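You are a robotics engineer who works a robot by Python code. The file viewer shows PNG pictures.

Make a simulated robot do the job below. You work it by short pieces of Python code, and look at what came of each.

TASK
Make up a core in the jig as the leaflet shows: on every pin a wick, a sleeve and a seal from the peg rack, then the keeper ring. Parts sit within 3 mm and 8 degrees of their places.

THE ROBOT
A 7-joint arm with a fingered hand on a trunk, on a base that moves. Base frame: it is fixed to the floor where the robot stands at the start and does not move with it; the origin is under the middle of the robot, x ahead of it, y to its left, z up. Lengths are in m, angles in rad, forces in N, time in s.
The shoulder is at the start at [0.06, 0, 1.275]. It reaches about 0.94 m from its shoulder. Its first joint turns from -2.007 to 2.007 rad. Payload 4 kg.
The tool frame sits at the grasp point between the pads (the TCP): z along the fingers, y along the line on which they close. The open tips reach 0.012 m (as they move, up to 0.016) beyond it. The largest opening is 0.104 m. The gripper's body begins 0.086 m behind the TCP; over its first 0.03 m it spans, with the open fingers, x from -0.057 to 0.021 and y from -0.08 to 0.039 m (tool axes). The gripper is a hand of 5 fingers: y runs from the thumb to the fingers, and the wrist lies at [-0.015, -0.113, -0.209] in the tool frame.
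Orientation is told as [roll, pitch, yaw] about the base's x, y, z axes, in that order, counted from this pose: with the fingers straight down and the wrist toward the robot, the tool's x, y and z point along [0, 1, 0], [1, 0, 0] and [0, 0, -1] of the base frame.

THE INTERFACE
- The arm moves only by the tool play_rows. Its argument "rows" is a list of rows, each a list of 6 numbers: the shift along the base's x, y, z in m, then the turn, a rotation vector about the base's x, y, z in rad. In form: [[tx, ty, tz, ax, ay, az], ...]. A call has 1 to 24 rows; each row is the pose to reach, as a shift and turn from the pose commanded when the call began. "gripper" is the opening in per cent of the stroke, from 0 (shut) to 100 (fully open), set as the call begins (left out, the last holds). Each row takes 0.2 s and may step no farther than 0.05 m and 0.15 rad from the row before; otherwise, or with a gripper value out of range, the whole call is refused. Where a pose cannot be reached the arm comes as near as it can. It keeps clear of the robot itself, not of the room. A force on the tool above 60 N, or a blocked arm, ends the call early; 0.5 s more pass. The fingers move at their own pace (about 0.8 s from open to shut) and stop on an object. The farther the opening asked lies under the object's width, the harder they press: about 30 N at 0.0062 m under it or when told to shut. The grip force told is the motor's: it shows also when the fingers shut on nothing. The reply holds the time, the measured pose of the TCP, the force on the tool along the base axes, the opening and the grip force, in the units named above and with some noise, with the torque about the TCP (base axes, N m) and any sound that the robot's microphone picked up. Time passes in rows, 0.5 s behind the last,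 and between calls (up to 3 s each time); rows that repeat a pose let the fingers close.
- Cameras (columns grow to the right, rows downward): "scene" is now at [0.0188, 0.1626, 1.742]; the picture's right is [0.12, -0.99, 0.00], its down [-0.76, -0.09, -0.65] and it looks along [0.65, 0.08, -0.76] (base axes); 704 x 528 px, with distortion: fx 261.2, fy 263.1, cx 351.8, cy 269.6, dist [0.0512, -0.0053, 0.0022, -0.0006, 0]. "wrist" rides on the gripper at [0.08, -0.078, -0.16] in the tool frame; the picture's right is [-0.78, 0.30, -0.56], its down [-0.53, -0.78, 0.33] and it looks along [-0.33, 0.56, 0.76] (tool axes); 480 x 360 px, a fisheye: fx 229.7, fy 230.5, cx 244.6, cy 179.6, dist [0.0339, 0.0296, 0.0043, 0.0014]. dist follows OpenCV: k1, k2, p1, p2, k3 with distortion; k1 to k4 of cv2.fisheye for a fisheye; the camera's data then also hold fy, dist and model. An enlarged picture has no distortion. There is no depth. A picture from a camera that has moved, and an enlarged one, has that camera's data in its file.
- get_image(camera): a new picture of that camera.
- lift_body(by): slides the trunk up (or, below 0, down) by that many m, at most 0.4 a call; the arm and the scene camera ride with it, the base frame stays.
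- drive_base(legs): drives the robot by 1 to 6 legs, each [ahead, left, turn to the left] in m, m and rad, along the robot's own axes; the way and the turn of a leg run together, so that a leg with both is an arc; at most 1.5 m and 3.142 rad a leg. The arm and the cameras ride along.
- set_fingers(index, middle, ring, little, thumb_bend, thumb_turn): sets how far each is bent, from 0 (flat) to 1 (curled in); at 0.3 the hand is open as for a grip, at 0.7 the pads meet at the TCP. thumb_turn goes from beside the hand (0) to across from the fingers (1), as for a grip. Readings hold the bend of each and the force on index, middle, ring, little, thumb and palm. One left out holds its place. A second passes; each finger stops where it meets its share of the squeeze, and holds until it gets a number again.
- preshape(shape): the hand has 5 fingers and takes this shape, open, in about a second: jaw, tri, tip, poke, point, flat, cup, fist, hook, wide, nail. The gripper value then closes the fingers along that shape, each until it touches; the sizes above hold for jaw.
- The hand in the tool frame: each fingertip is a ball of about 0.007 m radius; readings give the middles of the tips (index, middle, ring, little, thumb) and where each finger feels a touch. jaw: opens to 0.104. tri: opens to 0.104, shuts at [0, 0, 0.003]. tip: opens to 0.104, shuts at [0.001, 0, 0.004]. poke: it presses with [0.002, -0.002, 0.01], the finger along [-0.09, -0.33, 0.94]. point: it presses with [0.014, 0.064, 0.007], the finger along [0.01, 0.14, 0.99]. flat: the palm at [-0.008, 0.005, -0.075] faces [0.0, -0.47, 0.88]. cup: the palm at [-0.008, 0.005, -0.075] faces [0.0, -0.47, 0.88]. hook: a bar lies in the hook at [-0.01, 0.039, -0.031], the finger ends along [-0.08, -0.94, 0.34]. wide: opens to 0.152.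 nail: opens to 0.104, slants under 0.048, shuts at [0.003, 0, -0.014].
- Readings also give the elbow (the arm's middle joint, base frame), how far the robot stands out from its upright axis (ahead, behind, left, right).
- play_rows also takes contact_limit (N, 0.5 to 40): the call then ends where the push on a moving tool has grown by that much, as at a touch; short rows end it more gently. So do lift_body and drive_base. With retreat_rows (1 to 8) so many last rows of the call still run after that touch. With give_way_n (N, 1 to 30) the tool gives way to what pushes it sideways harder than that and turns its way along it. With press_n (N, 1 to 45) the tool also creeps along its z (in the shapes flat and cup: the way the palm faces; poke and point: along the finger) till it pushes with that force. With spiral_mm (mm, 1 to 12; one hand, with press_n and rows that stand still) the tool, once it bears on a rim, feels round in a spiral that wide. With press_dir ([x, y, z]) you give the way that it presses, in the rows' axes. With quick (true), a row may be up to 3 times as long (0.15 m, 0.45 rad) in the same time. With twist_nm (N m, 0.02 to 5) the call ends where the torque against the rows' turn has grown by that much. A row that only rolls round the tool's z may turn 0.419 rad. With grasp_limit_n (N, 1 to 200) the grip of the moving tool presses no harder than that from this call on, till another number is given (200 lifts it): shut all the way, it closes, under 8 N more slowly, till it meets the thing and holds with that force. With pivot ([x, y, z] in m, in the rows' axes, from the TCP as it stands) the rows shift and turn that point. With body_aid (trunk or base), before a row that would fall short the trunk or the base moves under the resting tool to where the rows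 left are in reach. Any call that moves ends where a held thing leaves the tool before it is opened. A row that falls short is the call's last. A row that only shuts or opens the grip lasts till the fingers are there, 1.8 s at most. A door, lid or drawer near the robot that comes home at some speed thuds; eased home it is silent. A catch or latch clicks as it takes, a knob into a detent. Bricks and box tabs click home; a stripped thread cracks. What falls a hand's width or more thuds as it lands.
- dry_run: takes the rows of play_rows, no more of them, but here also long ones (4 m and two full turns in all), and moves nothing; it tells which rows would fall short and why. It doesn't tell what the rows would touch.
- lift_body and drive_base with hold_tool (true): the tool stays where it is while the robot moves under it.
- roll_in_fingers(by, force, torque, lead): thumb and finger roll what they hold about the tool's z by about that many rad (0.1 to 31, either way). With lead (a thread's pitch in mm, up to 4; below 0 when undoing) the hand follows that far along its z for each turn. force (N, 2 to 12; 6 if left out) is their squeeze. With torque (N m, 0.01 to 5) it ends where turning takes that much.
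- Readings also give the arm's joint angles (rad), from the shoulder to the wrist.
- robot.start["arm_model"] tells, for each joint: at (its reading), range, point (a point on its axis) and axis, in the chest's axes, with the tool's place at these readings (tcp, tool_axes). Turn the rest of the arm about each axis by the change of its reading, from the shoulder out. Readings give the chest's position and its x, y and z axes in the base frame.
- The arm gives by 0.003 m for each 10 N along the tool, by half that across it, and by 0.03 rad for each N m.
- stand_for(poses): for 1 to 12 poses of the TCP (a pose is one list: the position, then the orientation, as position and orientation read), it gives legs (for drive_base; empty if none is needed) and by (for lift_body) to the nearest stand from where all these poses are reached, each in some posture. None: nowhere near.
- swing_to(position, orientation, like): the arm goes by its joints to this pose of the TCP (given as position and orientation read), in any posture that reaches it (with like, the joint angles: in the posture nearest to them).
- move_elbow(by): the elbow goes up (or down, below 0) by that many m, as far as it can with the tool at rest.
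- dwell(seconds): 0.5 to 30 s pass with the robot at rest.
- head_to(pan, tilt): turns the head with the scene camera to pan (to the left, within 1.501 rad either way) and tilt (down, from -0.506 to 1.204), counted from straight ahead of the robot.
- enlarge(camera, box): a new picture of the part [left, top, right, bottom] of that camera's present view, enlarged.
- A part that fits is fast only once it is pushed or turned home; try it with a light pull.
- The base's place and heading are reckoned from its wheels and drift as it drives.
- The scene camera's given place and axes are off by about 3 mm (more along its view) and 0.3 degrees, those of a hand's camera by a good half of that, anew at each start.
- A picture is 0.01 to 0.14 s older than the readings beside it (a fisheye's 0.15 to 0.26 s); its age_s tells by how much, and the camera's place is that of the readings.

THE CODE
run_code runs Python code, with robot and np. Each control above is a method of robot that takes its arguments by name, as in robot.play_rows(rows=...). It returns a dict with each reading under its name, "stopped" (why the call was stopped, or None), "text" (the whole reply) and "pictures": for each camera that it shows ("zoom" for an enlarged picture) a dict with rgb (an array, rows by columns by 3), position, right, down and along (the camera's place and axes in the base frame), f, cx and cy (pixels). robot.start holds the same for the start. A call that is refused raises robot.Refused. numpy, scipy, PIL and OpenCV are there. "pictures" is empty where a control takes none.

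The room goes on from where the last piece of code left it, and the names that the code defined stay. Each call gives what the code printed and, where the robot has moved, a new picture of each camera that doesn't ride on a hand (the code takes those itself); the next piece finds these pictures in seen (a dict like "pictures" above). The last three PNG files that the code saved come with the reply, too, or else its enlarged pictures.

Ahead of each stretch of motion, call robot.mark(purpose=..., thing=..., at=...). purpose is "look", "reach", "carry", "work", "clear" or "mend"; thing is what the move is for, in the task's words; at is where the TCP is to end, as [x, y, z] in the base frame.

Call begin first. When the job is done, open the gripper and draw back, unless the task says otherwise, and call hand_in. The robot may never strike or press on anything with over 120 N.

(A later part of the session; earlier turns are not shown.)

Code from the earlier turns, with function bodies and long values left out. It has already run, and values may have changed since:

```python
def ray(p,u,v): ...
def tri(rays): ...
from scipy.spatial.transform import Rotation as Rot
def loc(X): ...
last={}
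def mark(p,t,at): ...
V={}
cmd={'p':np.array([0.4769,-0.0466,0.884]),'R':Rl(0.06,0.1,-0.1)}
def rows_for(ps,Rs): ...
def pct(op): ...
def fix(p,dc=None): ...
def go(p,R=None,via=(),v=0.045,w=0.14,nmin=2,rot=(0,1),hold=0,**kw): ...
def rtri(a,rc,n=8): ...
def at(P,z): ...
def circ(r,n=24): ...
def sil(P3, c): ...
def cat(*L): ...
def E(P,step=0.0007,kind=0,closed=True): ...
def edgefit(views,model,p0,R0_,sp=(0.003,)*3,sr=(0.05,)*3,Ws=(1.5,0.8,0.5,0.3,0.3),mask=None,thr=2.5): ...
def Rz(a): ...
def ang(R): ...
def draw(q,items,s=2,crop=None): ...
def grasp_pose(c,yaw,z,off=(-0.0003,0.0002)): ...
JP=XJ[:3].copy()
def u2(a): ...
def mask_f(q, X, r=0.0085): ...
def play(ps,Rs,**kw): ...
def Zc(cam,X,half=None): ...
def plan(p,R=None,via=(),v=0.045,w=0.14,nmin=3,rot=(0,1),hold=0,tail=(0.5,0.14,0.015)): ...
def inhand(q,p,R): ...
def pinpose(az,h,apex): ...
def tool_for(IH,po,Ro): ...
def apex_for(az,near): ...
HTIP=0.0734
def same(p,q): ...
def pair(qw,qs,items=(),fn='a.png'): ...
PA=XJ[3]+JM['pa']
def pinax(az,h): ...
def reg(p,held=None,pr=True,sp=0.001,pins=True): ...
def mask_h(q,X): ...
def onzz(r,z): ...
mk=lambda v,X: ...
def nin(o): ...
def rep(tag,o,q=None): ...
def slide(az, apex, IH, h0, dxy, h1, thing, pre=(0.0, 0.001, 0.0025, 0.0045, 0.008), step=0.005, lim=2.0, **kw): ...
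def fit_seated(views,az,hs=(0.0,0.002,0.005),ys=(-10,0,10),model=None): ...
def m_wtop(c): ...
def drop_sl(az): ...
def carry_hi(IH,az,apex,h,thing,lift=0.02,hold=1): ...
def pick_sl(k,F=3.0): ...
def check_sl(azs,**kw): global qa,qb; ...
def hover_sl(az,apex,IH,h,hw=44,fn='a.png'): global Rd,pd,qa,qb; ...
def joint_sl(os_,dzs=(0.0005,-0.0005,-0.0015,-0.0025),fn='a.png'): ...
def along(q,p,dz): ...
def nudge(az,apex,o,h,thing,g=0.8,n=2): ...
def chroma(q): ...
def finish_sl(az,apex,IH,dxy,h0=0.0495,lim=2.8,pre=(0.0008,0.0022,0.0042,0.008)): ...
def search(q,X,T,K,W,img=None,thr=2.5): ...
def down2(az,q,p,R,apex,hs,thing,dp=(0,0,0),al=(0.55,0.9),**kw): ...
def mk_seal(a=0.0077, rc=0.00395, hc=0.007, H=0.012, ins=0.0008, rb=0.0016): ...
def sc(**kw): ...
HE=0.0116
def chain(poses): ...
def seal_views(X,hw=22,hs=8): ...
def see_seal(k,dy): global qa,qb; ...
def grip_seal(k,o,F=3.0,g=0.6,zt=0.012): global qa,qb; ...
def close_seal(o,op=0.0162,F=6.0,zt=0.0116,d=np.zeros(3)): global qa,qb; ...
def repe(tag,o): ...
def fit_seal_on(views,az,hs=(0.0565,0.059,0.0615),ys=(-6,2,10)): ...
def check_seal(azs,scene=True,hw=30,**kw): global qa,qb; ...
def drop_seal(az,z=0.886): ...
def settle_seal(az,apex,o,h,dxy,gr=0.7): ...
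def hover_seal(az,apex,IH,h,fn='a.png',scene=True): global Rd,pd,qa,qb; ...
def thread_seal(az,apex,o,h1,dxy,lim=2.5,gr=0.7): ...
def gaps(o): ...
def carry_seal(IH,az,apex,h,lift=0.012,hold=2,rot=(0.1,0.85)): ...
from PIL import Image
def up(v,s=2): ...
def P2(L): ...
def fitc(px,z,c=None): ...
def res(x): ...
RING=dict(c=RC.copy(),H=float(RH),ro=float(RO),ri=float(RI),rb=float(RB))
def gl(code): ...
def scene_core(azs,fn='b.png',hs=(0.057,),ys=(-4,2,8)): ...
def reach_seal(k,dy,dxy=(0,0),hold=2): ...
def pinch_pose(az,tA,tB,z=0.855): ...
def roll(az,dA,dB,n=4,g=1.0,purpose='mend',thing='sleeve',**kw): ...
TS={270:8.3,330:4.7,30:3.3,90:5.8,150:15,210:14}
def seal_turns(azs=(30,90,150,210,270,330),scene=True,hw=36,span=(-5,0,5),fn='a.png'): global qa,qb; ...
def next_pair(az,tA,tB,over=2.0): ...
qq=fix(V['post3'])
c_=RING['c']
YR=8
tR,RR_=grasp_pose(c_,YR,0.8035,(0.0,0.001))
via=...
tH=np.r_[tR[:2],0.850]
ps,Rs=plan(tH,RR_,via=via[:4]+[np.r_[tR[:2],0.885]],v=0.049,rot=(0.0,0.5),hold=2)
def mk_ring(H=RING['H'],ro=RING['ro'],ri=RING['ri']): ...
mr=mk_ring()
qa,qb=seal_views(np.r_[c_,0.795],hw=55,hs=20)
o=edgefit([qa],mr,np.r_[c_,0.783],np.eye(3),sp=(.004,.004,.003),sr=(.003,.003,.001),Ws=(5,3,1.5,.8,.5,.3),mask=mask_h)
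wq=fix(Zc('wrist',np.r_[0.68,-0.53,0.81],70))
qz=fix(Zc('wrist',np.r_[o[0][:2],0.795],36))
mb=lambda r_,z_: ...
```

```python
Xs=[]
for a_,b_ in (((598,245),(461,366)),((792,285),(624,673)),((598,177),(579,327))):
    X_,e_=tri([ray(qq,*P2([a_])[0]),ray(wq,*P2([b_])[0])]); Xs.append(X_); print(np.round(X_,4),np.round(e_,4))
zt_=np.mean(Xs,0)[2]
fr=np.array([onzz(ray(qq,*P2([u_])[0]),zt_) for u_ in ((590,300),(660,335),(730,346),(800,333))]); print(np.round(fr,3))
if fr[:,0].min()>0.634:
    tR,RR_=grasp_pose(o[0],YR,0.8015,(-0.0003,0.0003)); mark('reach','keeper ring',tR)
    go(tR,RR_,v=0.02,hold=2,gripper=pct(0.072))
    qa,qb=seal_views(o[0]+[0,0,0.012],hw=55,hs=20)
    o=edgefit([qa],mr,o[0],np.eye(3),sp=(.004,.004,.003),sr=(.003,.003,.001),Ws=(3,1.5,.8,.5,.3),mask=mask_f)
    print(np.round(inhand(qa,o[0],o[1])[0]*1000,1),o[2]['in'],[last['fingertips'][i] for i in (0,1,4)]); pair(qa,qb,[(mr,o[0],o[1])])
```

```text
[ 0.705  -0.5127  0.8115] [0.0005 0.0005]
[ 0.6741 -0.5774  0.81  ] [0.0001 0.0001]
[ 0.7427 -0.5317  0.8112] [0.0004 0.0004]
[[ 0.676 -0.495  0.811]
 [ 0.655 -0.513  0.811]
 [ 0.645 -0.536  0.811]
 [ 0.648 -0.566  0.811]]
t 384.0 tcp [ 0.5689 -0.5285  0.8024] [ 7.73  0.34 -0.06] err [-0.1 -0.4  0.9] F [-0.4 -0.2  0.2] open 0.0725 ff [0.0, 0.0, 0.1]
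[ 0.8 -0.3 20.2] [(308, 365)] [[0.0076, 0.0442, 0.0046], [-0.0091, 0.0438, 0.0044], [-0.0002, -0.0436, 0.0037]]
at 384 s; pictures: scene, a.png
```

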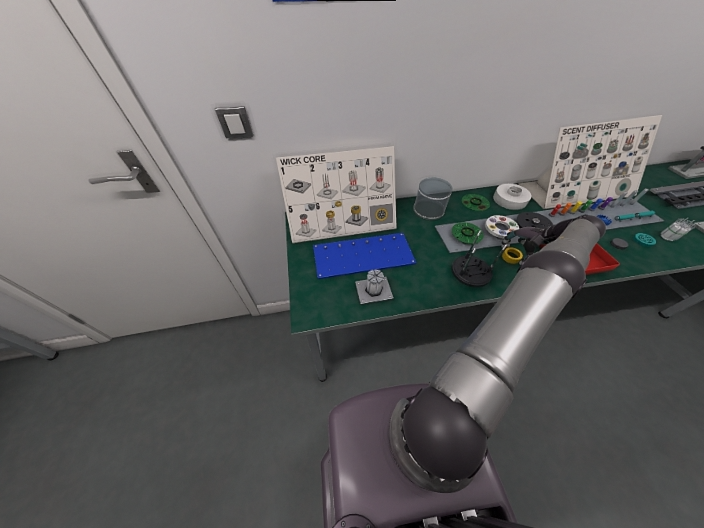

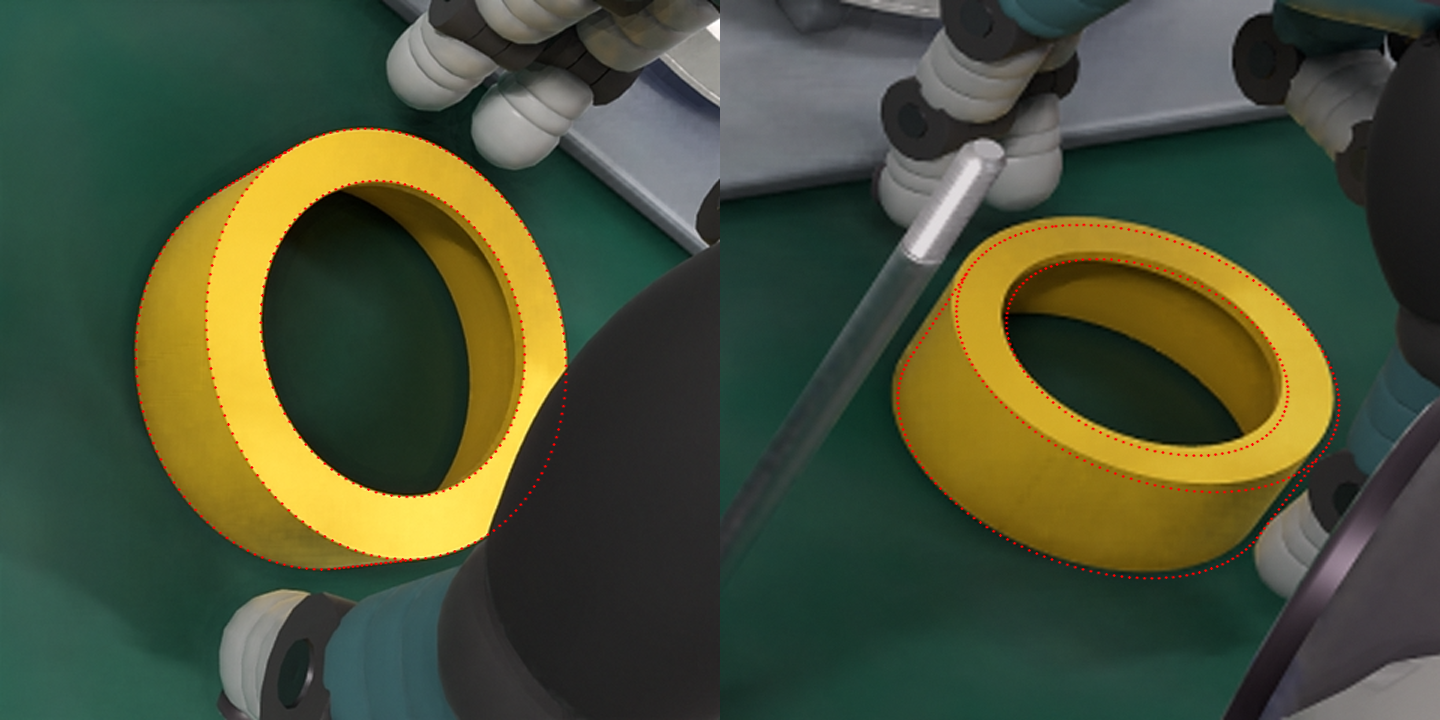

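```python
t_=cmd['p']+[0,0,-0.0025]; mark('reach','keeper ring',t_)
play([t_]*4,[cmd['R']]*4,gripper=pct(0.045),grasp_limit_n=10)
qa,qb=seal_views(o[0]+[0,0,0.012],hw=55,hs=20)
o=edgefit([qa],mr,o[0],np.eye(3),sp=(.004,.004,.003),sr=(.02,.02,.001),Ws=(3,1.5,.8,.5,.3),mask=mask_f); IH=inhand(qa,o[0],o[1])
print(np.round(IH[0]*1000,1),np.round(ang(o[1]),1),o[2]['in'],[last['fingertips'][i] for i in (0,1,4)]); pair(qa,qb,[(mr,o[0],o[1])])
```

```text
t 385.5 tcp [ 0.5706 -0.5275  0.8002] [ 7.73  0.34 -0.06] err [1.6 0.6 1.2] F [-0.4 -0.3  1. ] open 0.0516 ff [4.6, 5.2, 9.8]
  > touch: [[0.0062, 0.029, 0.0044], [-0.0068, 0.0279, 0.0048], -, -, [-0.0001, -0.029, 0.0034]]
[ 1.  -0.4 17.8] [ 0.1 -0.1 -0. ] [(254, 312)] [[0.0078, 0.0336, 0.004], [-0.0095, 0.0326, 0.004], [0.0002, -0.0341, 0.0026]]
at 385 s; pictures: scene, a.png
```

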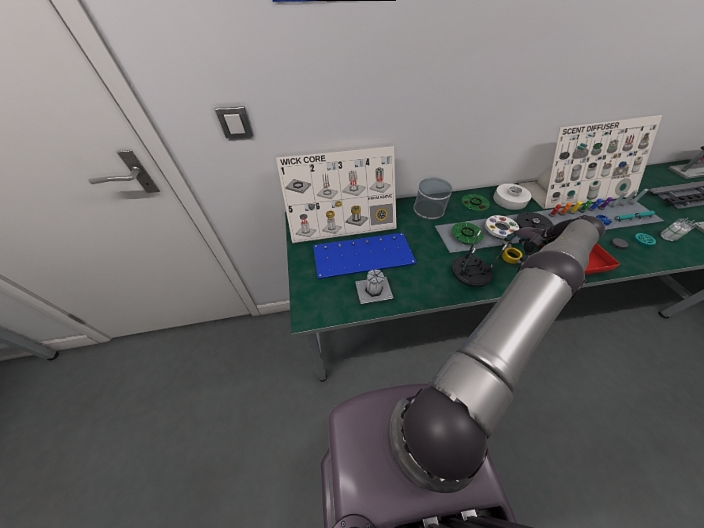

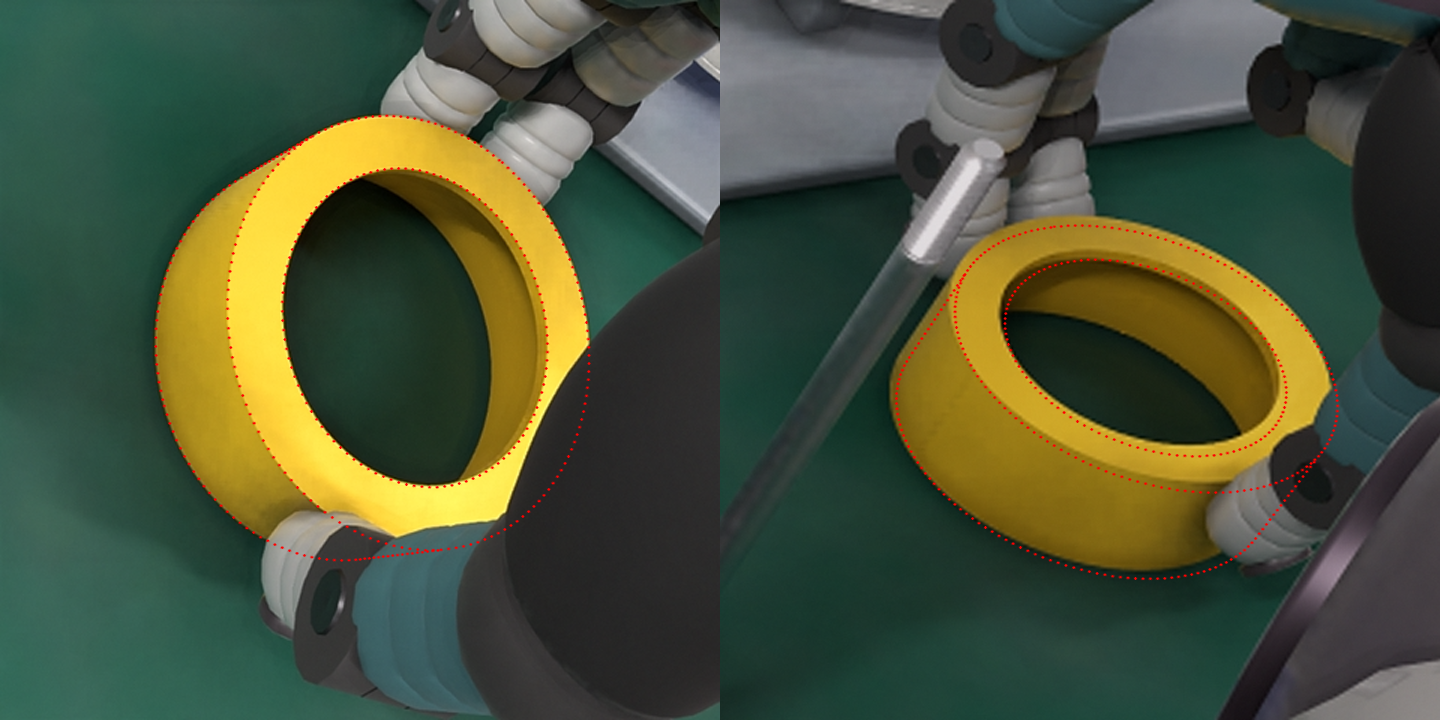

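```python
ZS=0.7983+0.057+HE; CC=np.mean([pinax(a_,0.066) for a_ in range(30,360,60)],0); print(ZS,CC)
RgY=Rz(90-YR)
t_,Rt_=tool_for(IH,np.r_[CC[:2],ZS+0.0035],RgY); p0=cmd['p'].copy()
via=[p0+[0,0,0.03],p0+[-0.001,0.003,0.11],np.r_[0.562,-0.485,0.968],np.r_[0.548,-0.40,0.985],np.r_[0.525,-0.24,0.982],np.r_[0.503,-0.07,0.94],np.r_[t_[:2]+[0,-0.004],t_[2]+0.018]]
ps,Rs=plan(t_,Rt_,via=via,v=0.049,w=0.149,rot=(0.35,0.88),hold=2); print(len(ps)); print(np.round(np.array(ps),3))
print(robot.dry_run(rows=rows_for(ps[-24:],Rs[-24:]))['text'][:300])
```

```text
0.8669 [ 0.4948 -0.0015  0.8643]
23
[[ 0.569 -0.528  0.814]
 [ 0.569 -0.528  0.845]
 [ 0.569 -0.527  0.882]
 [ 0.568 -0.524  0.917]
 [ 0.565 -0.506  0.95 ]
 [ 0.561 -0.48   0.97 ]
 [ 0.556 -0.447  0.98 ]
 [ 0.549 -0.408  0.985]
 [ 0.543 -0.368  0.985]
 [ 0.537 -0.324  0.984]
 [ 0.53  -0.279  0.983]
 [ 0.524 -0.234  0.982]
 [ 0.518 -0.188  0.976]
 [ 0.512 -0.142  0.964]
 [ 0.506 -0.099  0.95 ]
 [ 0.502 -0.061  0.937]
 [ 0.498 -0.024  0.921]
 [ 0.496 -0.004  0.903]
 [ 0.496 -0.001  0.892]
 [ 0.496 -0.001  0.889]
 [ 0.496 -0.001  0.888]
 [ 0.496 -0.001  0.888]
 [ 0.496 -0.001  0.888]]
every row is in reach
fingertips at the last pose, as now bent (base frame): [[0.636, -0.199, 0.884], [0.65, -0.19, 0.884], [0.685, -0.214, 0.951], [0.694, -0.208, 0.956], [0.68, -0.251, 0.885]]
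at 385 s; pictures: scene
```

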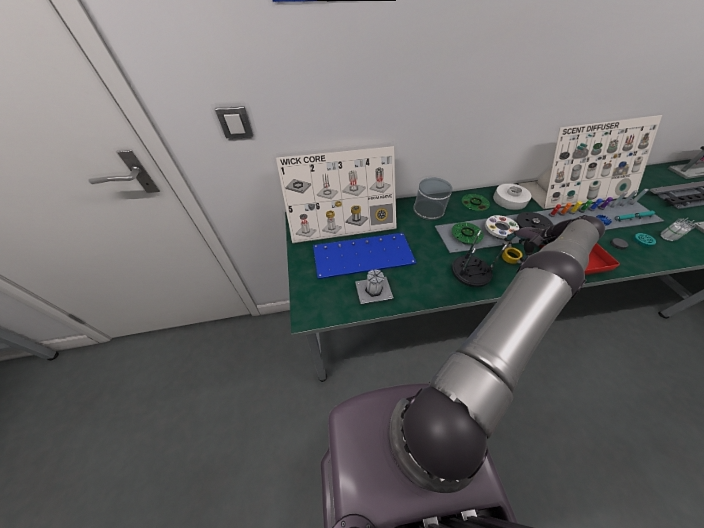

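```python
mark('carry','keeper ring',t_); r=play(ps,Rs)
def see_ring(IH,fn='a.png',scene=True):
    global qa,qb
    po=cmd['p']+cmd['R']@IH[0]; held=(po+[0,0,0.010],po+[0,0,0.012],0.033)
    qw=reg(Zc('wrist',JP+[0,0,0.025],58),held,pins=False); qw['tcp'],qw['R']=qw['tcp_true'],qw['R_true']
    qa=same(Zc('wrist',po+[0,0,0.008],48),qw); qb=same(Zc('scene',po+[0,0,0.004],10),reg(Zc('scene',JP+[0,0,0.025],30),held,pins=False,pr=False)); qb['tcp'],qb['R']=qw['tcp'],qw['R']
    po,Ro=qa['tcp']+qa['R']@IH[0],qa['R']@IH[1]; out=[]
    for nm,vs,mk_ in (('wrist',[qa],mask_f),('both',[qa,qb],mask_h)):
        if nm=='both' and not scene: break
        o=edgefit(vs,mr,po,Ro,sp=(.002,.002,.002),sr=(.03,.03,.03),Ws=(2,1.2,.8,.5,.3),mask=mk_); out.append(o); ax=o[1][:,2]
        print(nm,'ring bottom off',np.round((o[0]-np.r_[CC[:2],ZS])*1000,2),'lean',np.round(np.degrees(ax[:2]),2),o[2]['in'],'in tool',np.round(inhand(qa,o[0],o[1])[0]*1000,1))
    tipm=lambda c: E(at(circ(0.001),0),0.0004)
    pair(qa,qb,[(mr,o[0],o[1])]+[(tipm,pinax(a,HTIP-0.001),np.eye(3)) for a in range(30,360,60)],fn); return o
o=see_ring(IH)
```

```text
t 390.9 tcp [ 0.4973 -0.0009  0.8881] [89.61  0.4  -0.11] err [ 1.6  0.2 -0.1] F [-0.1 -0.1 -0.2] open 0.0509 ff [4.7, 5.3, 9.6]
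  > touch: [[0.007, 0.0295, 0.0041], [-0.007, 0.0284, 0.0042], -, -, [0.0004, -0.0289, 0.0027]]
reg wrist [1.02 1.45 0.15] [ 0.02  0.02 -0.09] [(167, 211)]
wrist ring bottom off [1.12 1.73 3.12] lean [1.15 0.  ] [(261, 313)] in tool [ 0.9 -0.1 18.3]
both ring bottom off [1.01 1.5  3.46] lean [1.18 0.11] [(241, 252), (70, 354)] in tool [ 1.  -0.3 17.9]
at 391 s; pictures: scene, a.png
```

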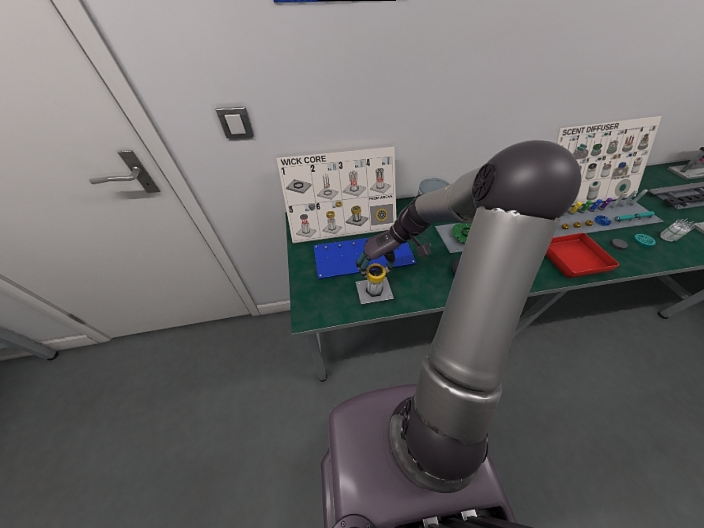

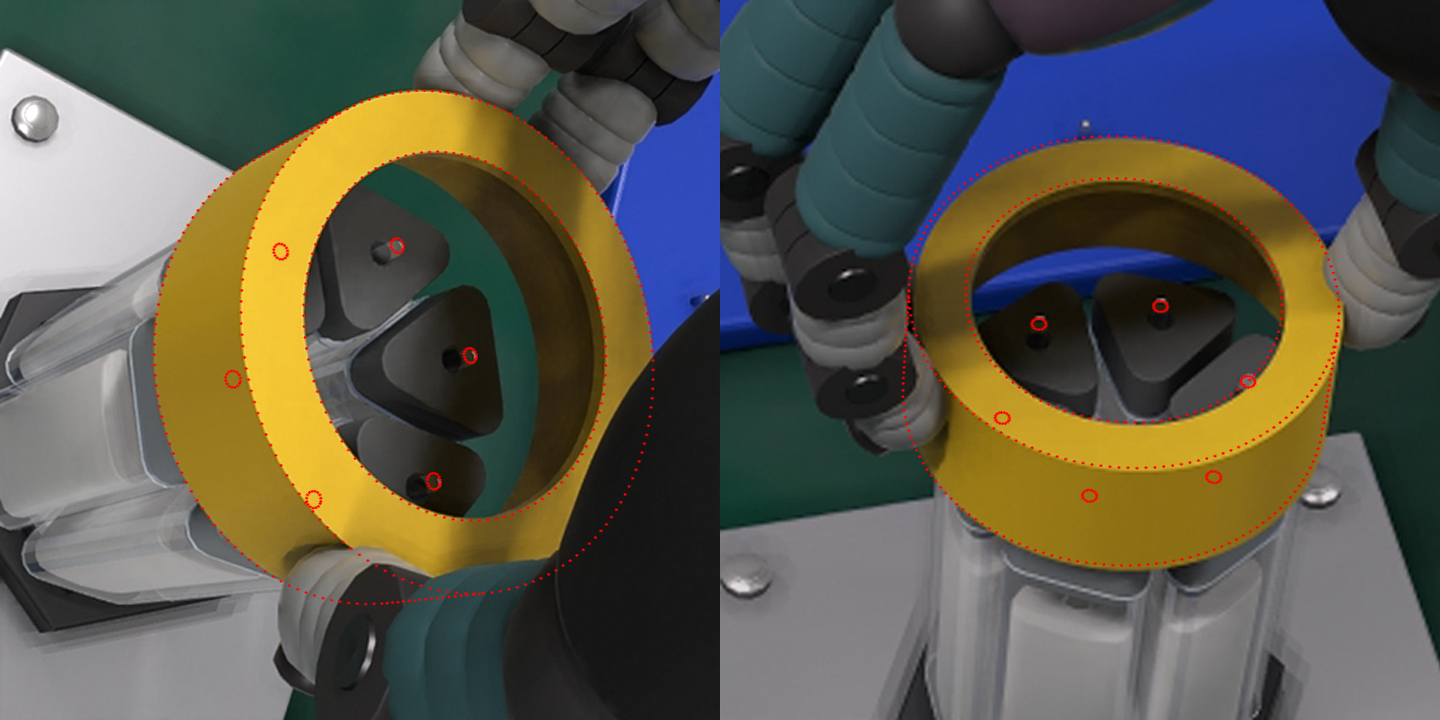

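```python
def move_ring(o,dxy,h,gr=1.0,steps=(0.6,1,1,1),purpose='carry',**kw):
    IHn=inhand(qa,o[0],o[1]); b=cmd['p']+cmd['R']@IHn[0]; dz=h-(o[0][2]-ZS); rv=np.cross(o[1][:,2],[0,0,1])*gr; ps=[];Rs=[]
    for a in steps:
        R_=Rot.from_rotvec(rv*min(1,a*1.5)).as_matrix()@cmd['R']; ps.append(b+np.r_[np.array(dxy)*min(1,a*1.5),dz*a]-R_@IHn[0]); Rs.append(R_)
    mark(purpose,'keeper ring',ps[-1]); r=play(ps,Rs,**kw); return r,IHn
r,IH=move_ring(o,(-0.0006,-0.0009),0.0015)
o=see_ring(IH)
```

```text
t 391.8 tcp [ 0.4957 -0.0021  0.8854] [89.67  0.06 -1.03] err [ 0.9 -0.1 -0.8] F [ 0.4  0.  -0.2] open 0.0509 ff [4.7, 5.3, 9.6]
  > touch: [[0.0073, 0.0293, 0.004], [-0.007, 0.028, 0.0047], -, -, [0.0, -0.0287, 0.0027]]
reg wrist [0.35 0.34 0.08] [ 0.03  0.03 -0.12] [(146, 209)]
wrist ring bottom off [-0.1  -0.25  1.03] lean [-0.04 -0.16] [(263, 312)] in tool [ 0.9 -0.  18.4]
both ring bottom off [0.09 0.05 0.68] lean [-0.07 -0.41] [(221, 251), (234, 349)] in tool [ 0.7  0.3 18.7]
at 392 s; pictures: scene, a.png
```

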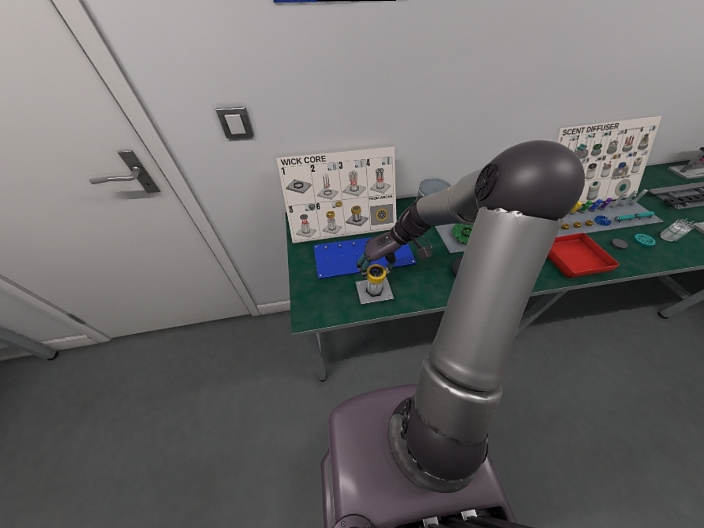

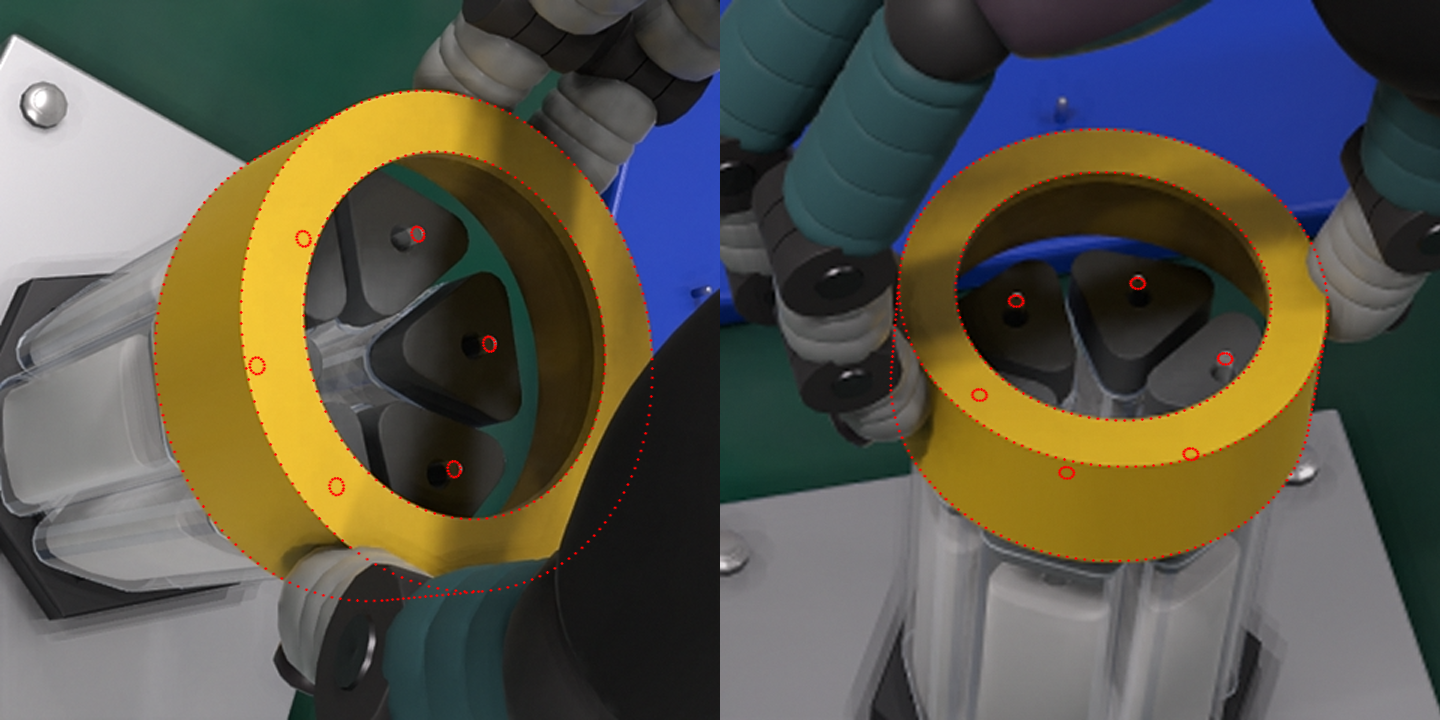

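```python
r,IH=move_ring(o,(0,0),-0.014,gr=0,steps=(0.08,0.2,0.38,0.56,0.74,0.9,1,1,1),contact_limit=3)
o=see_ring(IH)
```

```text
t 393.8 tcp [ 0.4959 -0.0014  0.8694] [89.67  0.06 -1.03] err [ 1.1  0.6 -2.1] F [ 0.2  0.4 -0.3] open 0.0509 ff [4.7, 5.3, 9.6]
  > touch: [[0.007, 0.0288, 0.004], [-0.0064, 0.0282, 0.0042], -, -, [-0.0002, -0.0289, 0.0037]]
reg wrist [ 0.56  0.98 -0.64] [ 0.03  0.02 -0.11] [(152, 203)]
wrist ring bottom off [  0.1    0.37 -14.29] lean [-0.07 -0.14] [(268, 313)] in tool [ 0.8 -0.  18.3]
both ring bottom off [  0.28   0.73 -14.81] lean [-0.06 -0.39] [(221, 251), (252, 349)] in tool [ 0.7  0.3 18.8]
at 394 s; pictures: scene, a.png
```

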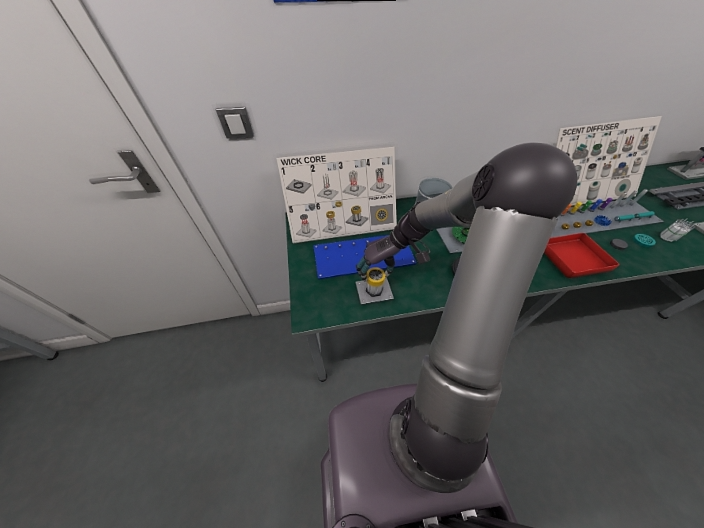

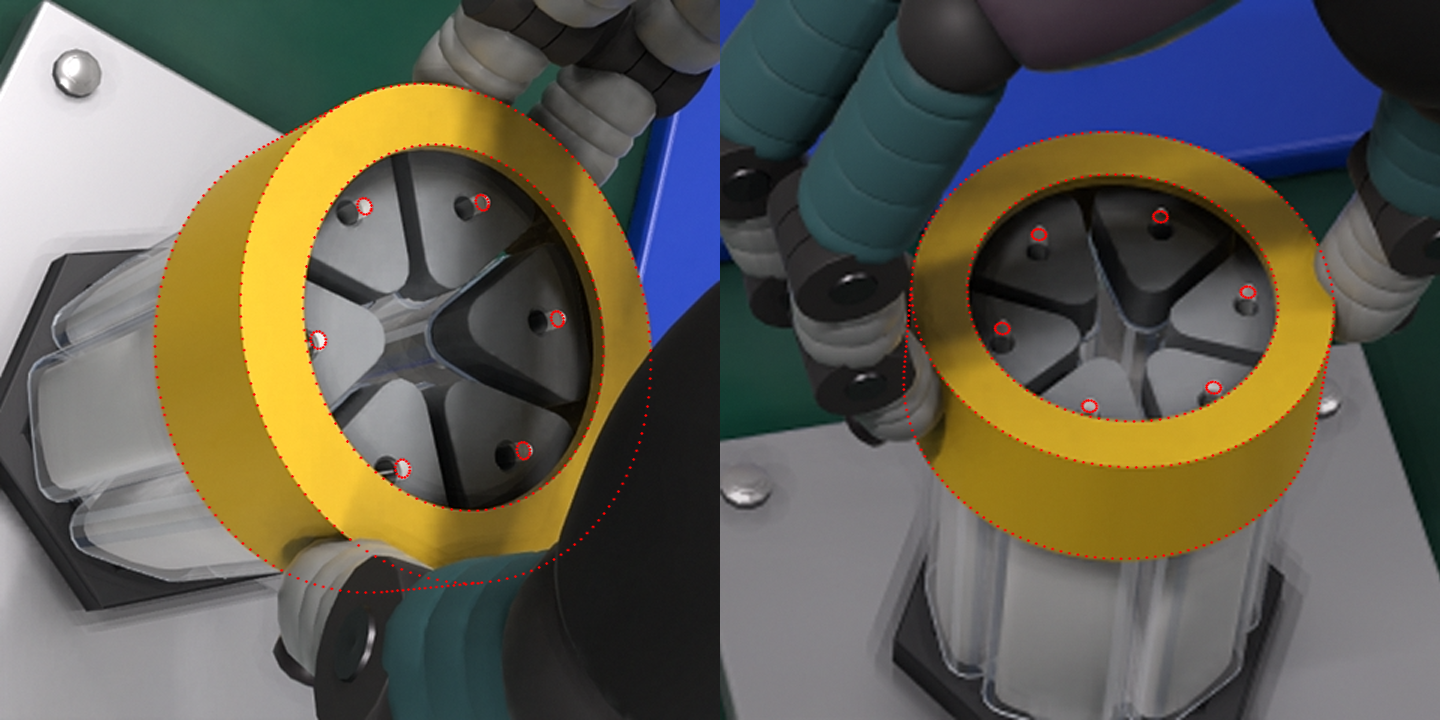

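```python
def mse_top(c): return cat(E(at(rtri(0.0076,0.004),HE),0.0004),E(at(circ(0.0016),HE),0.0005))
def turns_in_ring(o,fn='b.png',gain=1.8):
    cz=o[0]+o[1]@[0,0,RING['H']]; it=[]
    va=same(Zc('wrist',np.r_[CC[:2],ZS],30),qa); vb=same(Zc('scene',np.r_[CC[:2],ZS],6),qb)
    for v_ in (va,vb): v_['rgb']=(255*np.clip(v_['rgb']/255*1.3,0,1)**0.65).astype(np.uint8)
    def mk(q,X):
        k=np.ones(len(X),bool)
        for z_ in (cz[2],cz[2]-0.002):
            d=q['position']-X; Y=X+d*((z_-X[:,2])/d[:,2])[:,None]; k&=np.linalg.norm(Y[:,:2]-cz[:2],axis=1)<RING['ri']-0.0008
        return k
    for a in range(30,360,60):
        pd_,Rd_=pinpose(a,0.057,apex_for(a,92)); res_=[]
        for vs in ([va,vb],[va],[vb]):
            out=[edgefit(vs,mse_top,pd_,Rd_@Rz(TS[a]+y),sp=(.0008,.0008,.0003),sr=(.008,.008,.2),Ws=(1.0,.6,.4,.3),thr=1.0,mask=mk) for y in (-5,-1,3)]
            res_.append(max(out,key=nin))
        p,R,i=res_[0]; TS[a]=float(ang(Rd_.T@R)[2]); it.append((mse_top,p,R)); dp=(p-pd_)*1000
        print(a,'turn',round(TS[a],1),'rad/tan/z',np.round([dp@u2(a+PA),dp@u2(a+PA+90),dp[2]],1),i['in'],'single',[float(round(ang(Rd_.T@x[1])[2],1)) for x in res_[1:]])
    pair(va,vb,it,fn)
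turns_in_ring(o)
```

```text
30 turn -2.5 rad/tan/z [0.1 0.2 0.2] [(93, 142), (69, 114)] single [-1.3, -3.3]
90 turn -0.1 rad/tan/z [ 0.2 -0.   0.1] [(84, 116), (75, 89)] single [0.2, -0.4]
150 turn 1.1 rad/tan/z [ 0.3 -0.1  0. ] [(78, 91), (37, 56)] single [1.1, 0.6]
210 turn 3.0 rad/tan/z [0.1 0.1 0.2] [(45, 61), (50, 68)] single [2.9, 2.1]
270 turn 4.9 rad/tan/z [0.4 0.2 0.1] [(65, 72), (72, 100)] single [4.9, 4.4]
330 turn 6.4 rad/tan/z [ 0.5 -0.2  0.2] [(94, 105), (61, 116)] single [6.5, 6.5]
at 394 s; pictures: b.png
```

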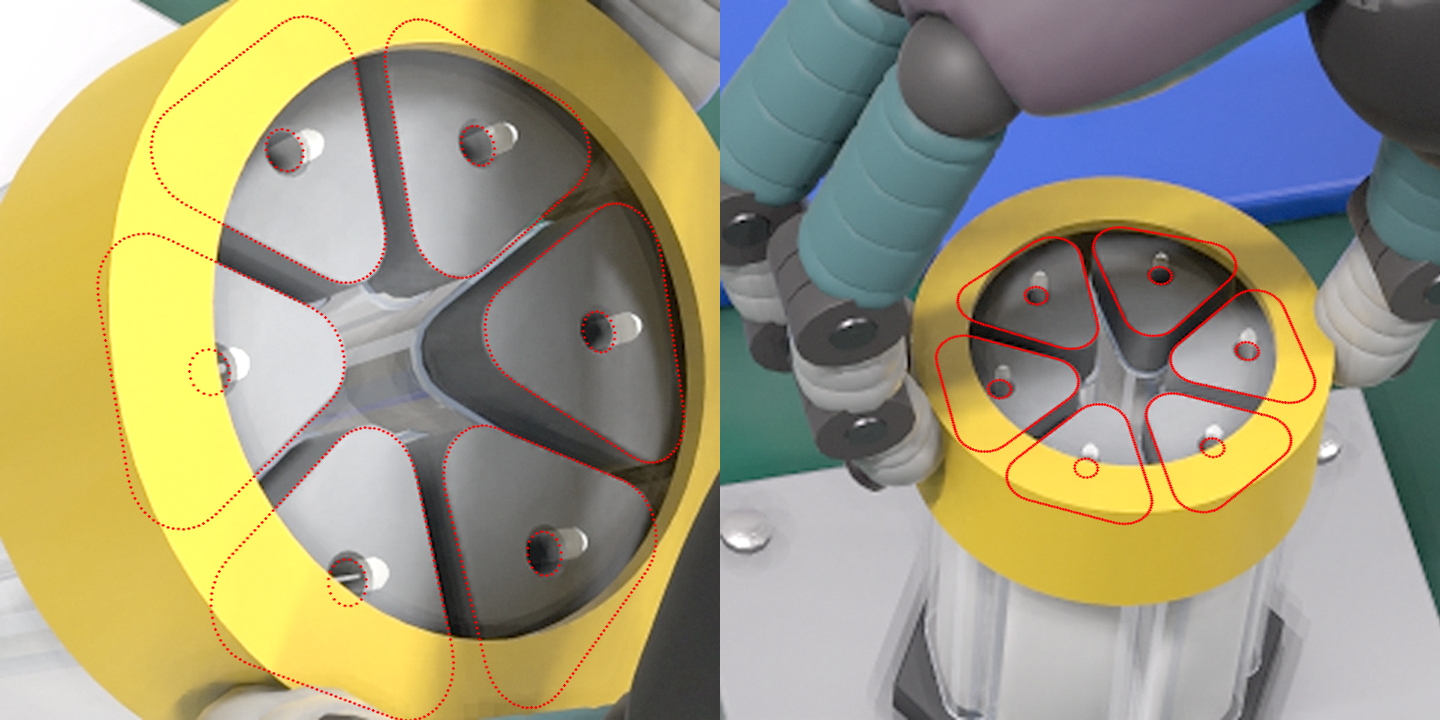

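```python
r,IH=move_ring(o,(-0.0010,0.0010),o[0][2]-ZS,gr=0,steps=(0.35,1,1,1),purpose='work',contact_limit=3.5)
o=see_ring(IH); turns_in_ring(o)
```

```text
t 394.8 tcp [ 0.4936 -0.0002  0.8712] [89.67  0.06 -1.15] err [-0.2  0.8 -0.3] F [ 0.4 -0.1 -0.2] open 0.0509 ff [4.4, 5.1, 9.7]
  > touch: [[0.0066, 0.0275, 0.0039], [-0.0068, 0.028, 0.0039], -, -, [0.0003, -0.0292, 0.0033]]
reg wrist [ 0.09  0.56 -0.93] [ 0.03  0.02 -0.1 ] [(146, 200)]
wrist ring bottom off [ -1.38   0.81 -14.4 ] lean [-0.12 -0.13] [(259, 313)] in tool [ 0.9 -0.2 18.1]
both ring bottom off [ -1.17   1.1  -14.85] lean [-0.27 -0.27] [(223, 252), (253, 348)] in tool [ 0.7  0.1 18.5]
30 turn -1.1 rad/tan/z [0.4 0.5 0.3] [(80, 115), (43, 106)] single [-0.9, -2.8]
90 turn -0.0 rad/tan/z [ 0.2 -0.1 -0.1] [(84, 119), (83, 96)] single [0.3, -0.2]
150 turn 1.2 rad/tan/z [ 0.4 -0.1  0. ] [(88, 99), (37, 70)] single [1.0, 0.9]
210 turn 3.1 rad/tan/z [0.1 0.1 0.1] [(60, 71), (59, 78)] single [3.5, 2.5]
270 turn 4.4 rad/tan/z [ 0.2 -0.1  0.1] [(63, 70), (78, 100)] single [4.5, 3.8]
330 turn 0.9 rad/tan/z [-0.1  0.3  0.1] [(81, 101), (58, 110)] single [0.9, 1.4]
at 395 s; pictures: scene, a.png, b.png
```

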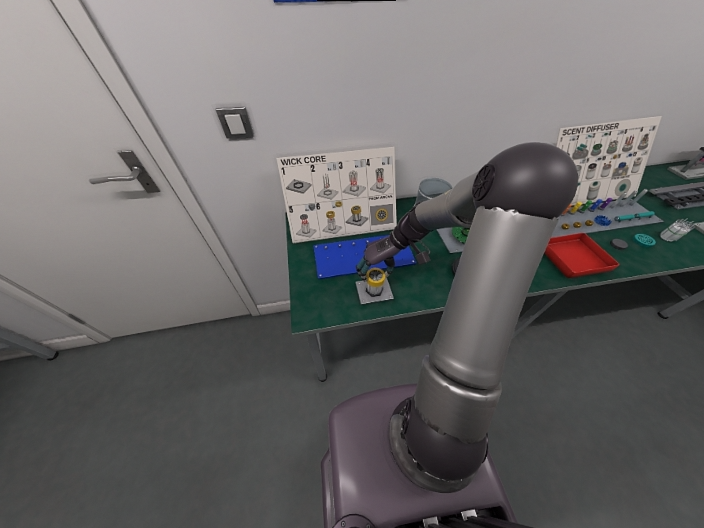

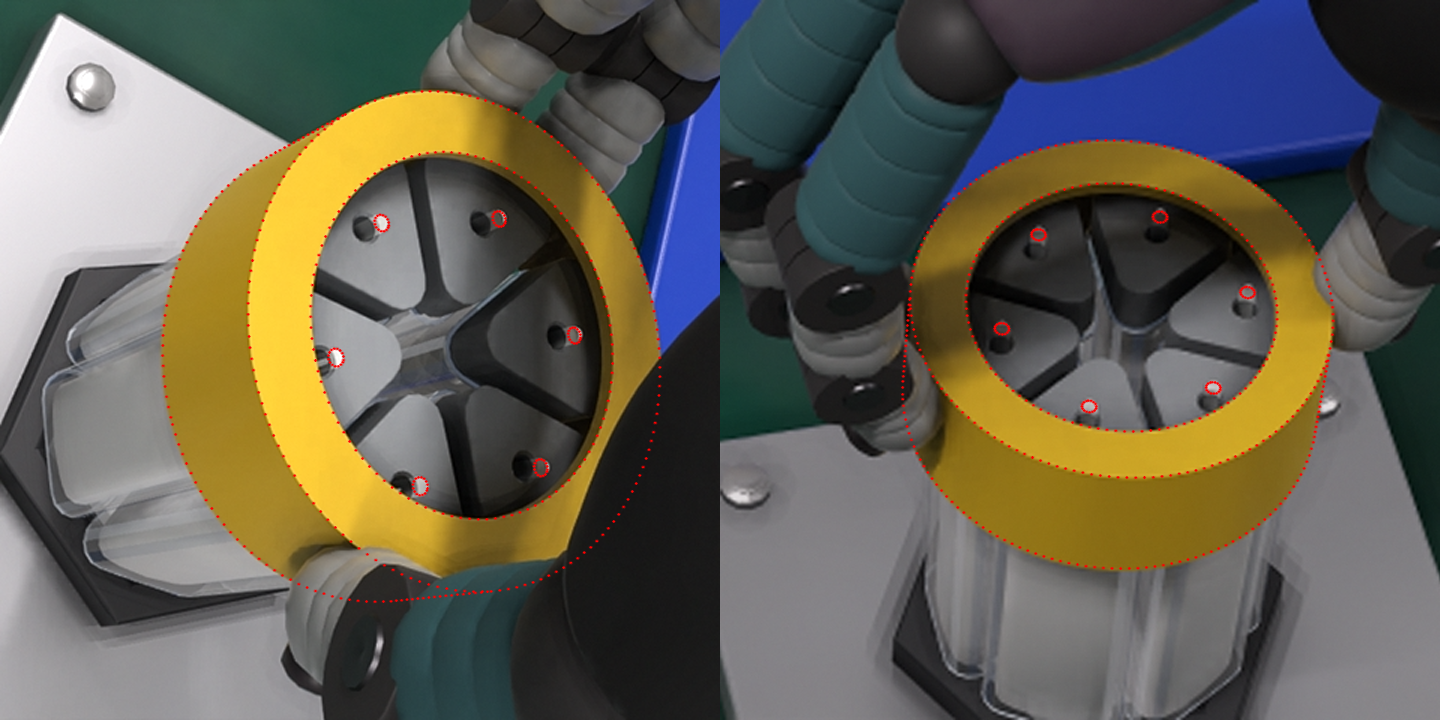

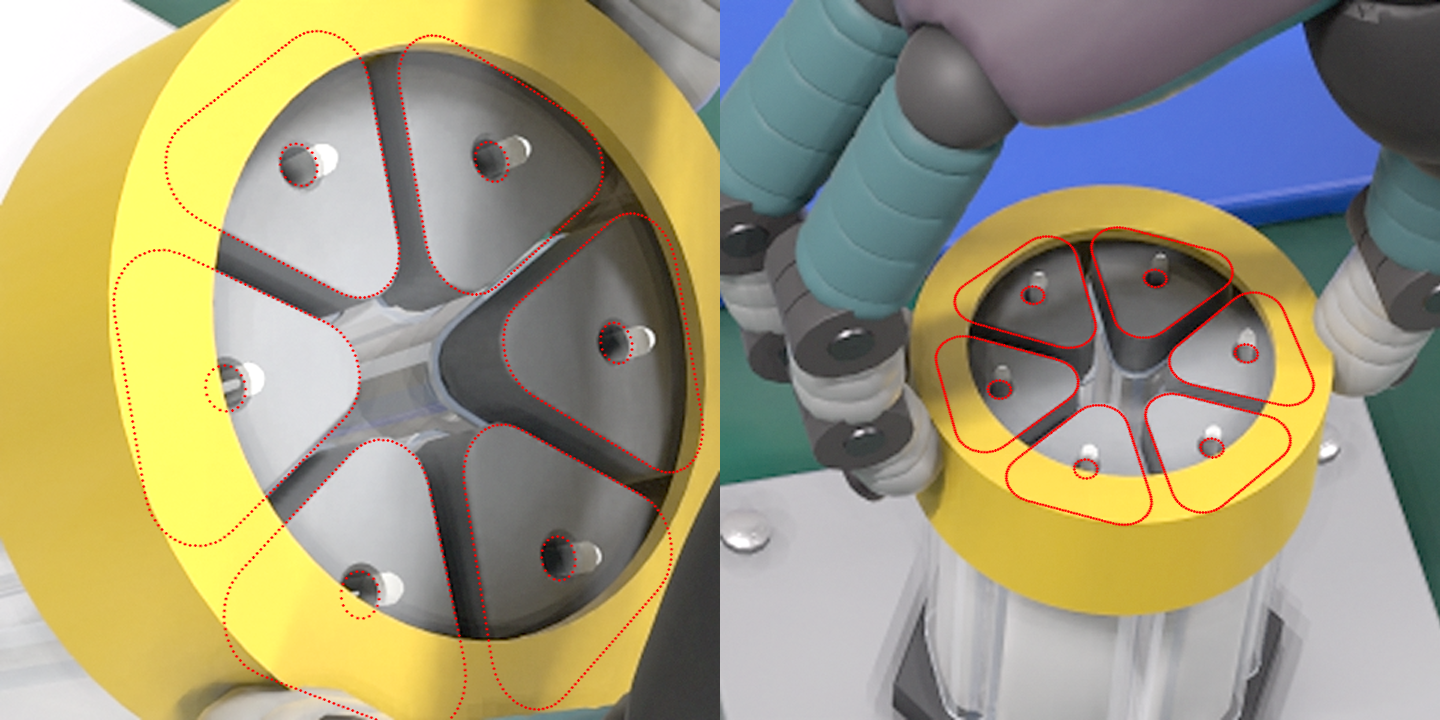

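```python
p0=cmd['p'].copy(); a_=p0+[0.0008,-0.0003,0]; b_=p0+[0.0013,0.0005,0]; mark('work','keeper ring',b_)
play([a_,b_,b_,b_],[cmd['R']]*4,contact_limit=3.5)
o=see_ring(IH); turns_in_ring(o)
```

```text
t 395.8 tcp [ 0.4951 -0.0003  0.8716] [89.67  0.06 -1.03] err [0.  0.3 0.1] F [-0.4 -0.8 -0.2] open 0.0509 ff [4.3, 5.0, 9.9]
  > touch: [[0.0068, 0.028, 0.0043], [-0.007, 0.0288, 0.0041], -, -, [-0.0006, -0.0288, 0.003]]
reg wrist [-0.44  0.73 -0.57] [ 0.03  0.02 -0.11] [(148, 200)]
wrist ring bottom off [ -0.76   1.42 -14.24] lean [ 0.57 -0.13] [(266, 313)] in tool [ 1.  -0.2 18.3]
both ring bottom off [ -0.79   1.31 -14.06] lean [ 0.54 -0.07] [(242, 250), (81, 352)] in tool [ 1.  -0.4 18.1]
30 turn -1.9 rad/tan/z [0.2 0.5 0.3] [(94, 146), (56, 113)] single [-1.0, -2.4]
90 turn 1.0 rad/tan/z [0.  0.1 0. ] [(112, 150), (54, 96)] single [0.7, -0.2]
150 turn 1.2 rad/tan/z [ 0.8  0.1 -0.1] [(78, 94), (11, 55)] single [1.2, 1.1]
210 turn 2.3 rad/tan/z [0.3 0.1 0.1] [(42, 57), (48, 66)] single [3.7, 2.4]
270 turn 2.4 rad/tan/z [-0.3 -0.1 -0.1] [(62, 69), (12, 101)] single [2.5, 2.2]
330 turn 0.3 rad/tan/z [-0.4 -0.5  0.2] [(78, 104), (36, 118)] single [0.1, 0.5]
at 398 s; pictures: scene, a.png, b.png
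```

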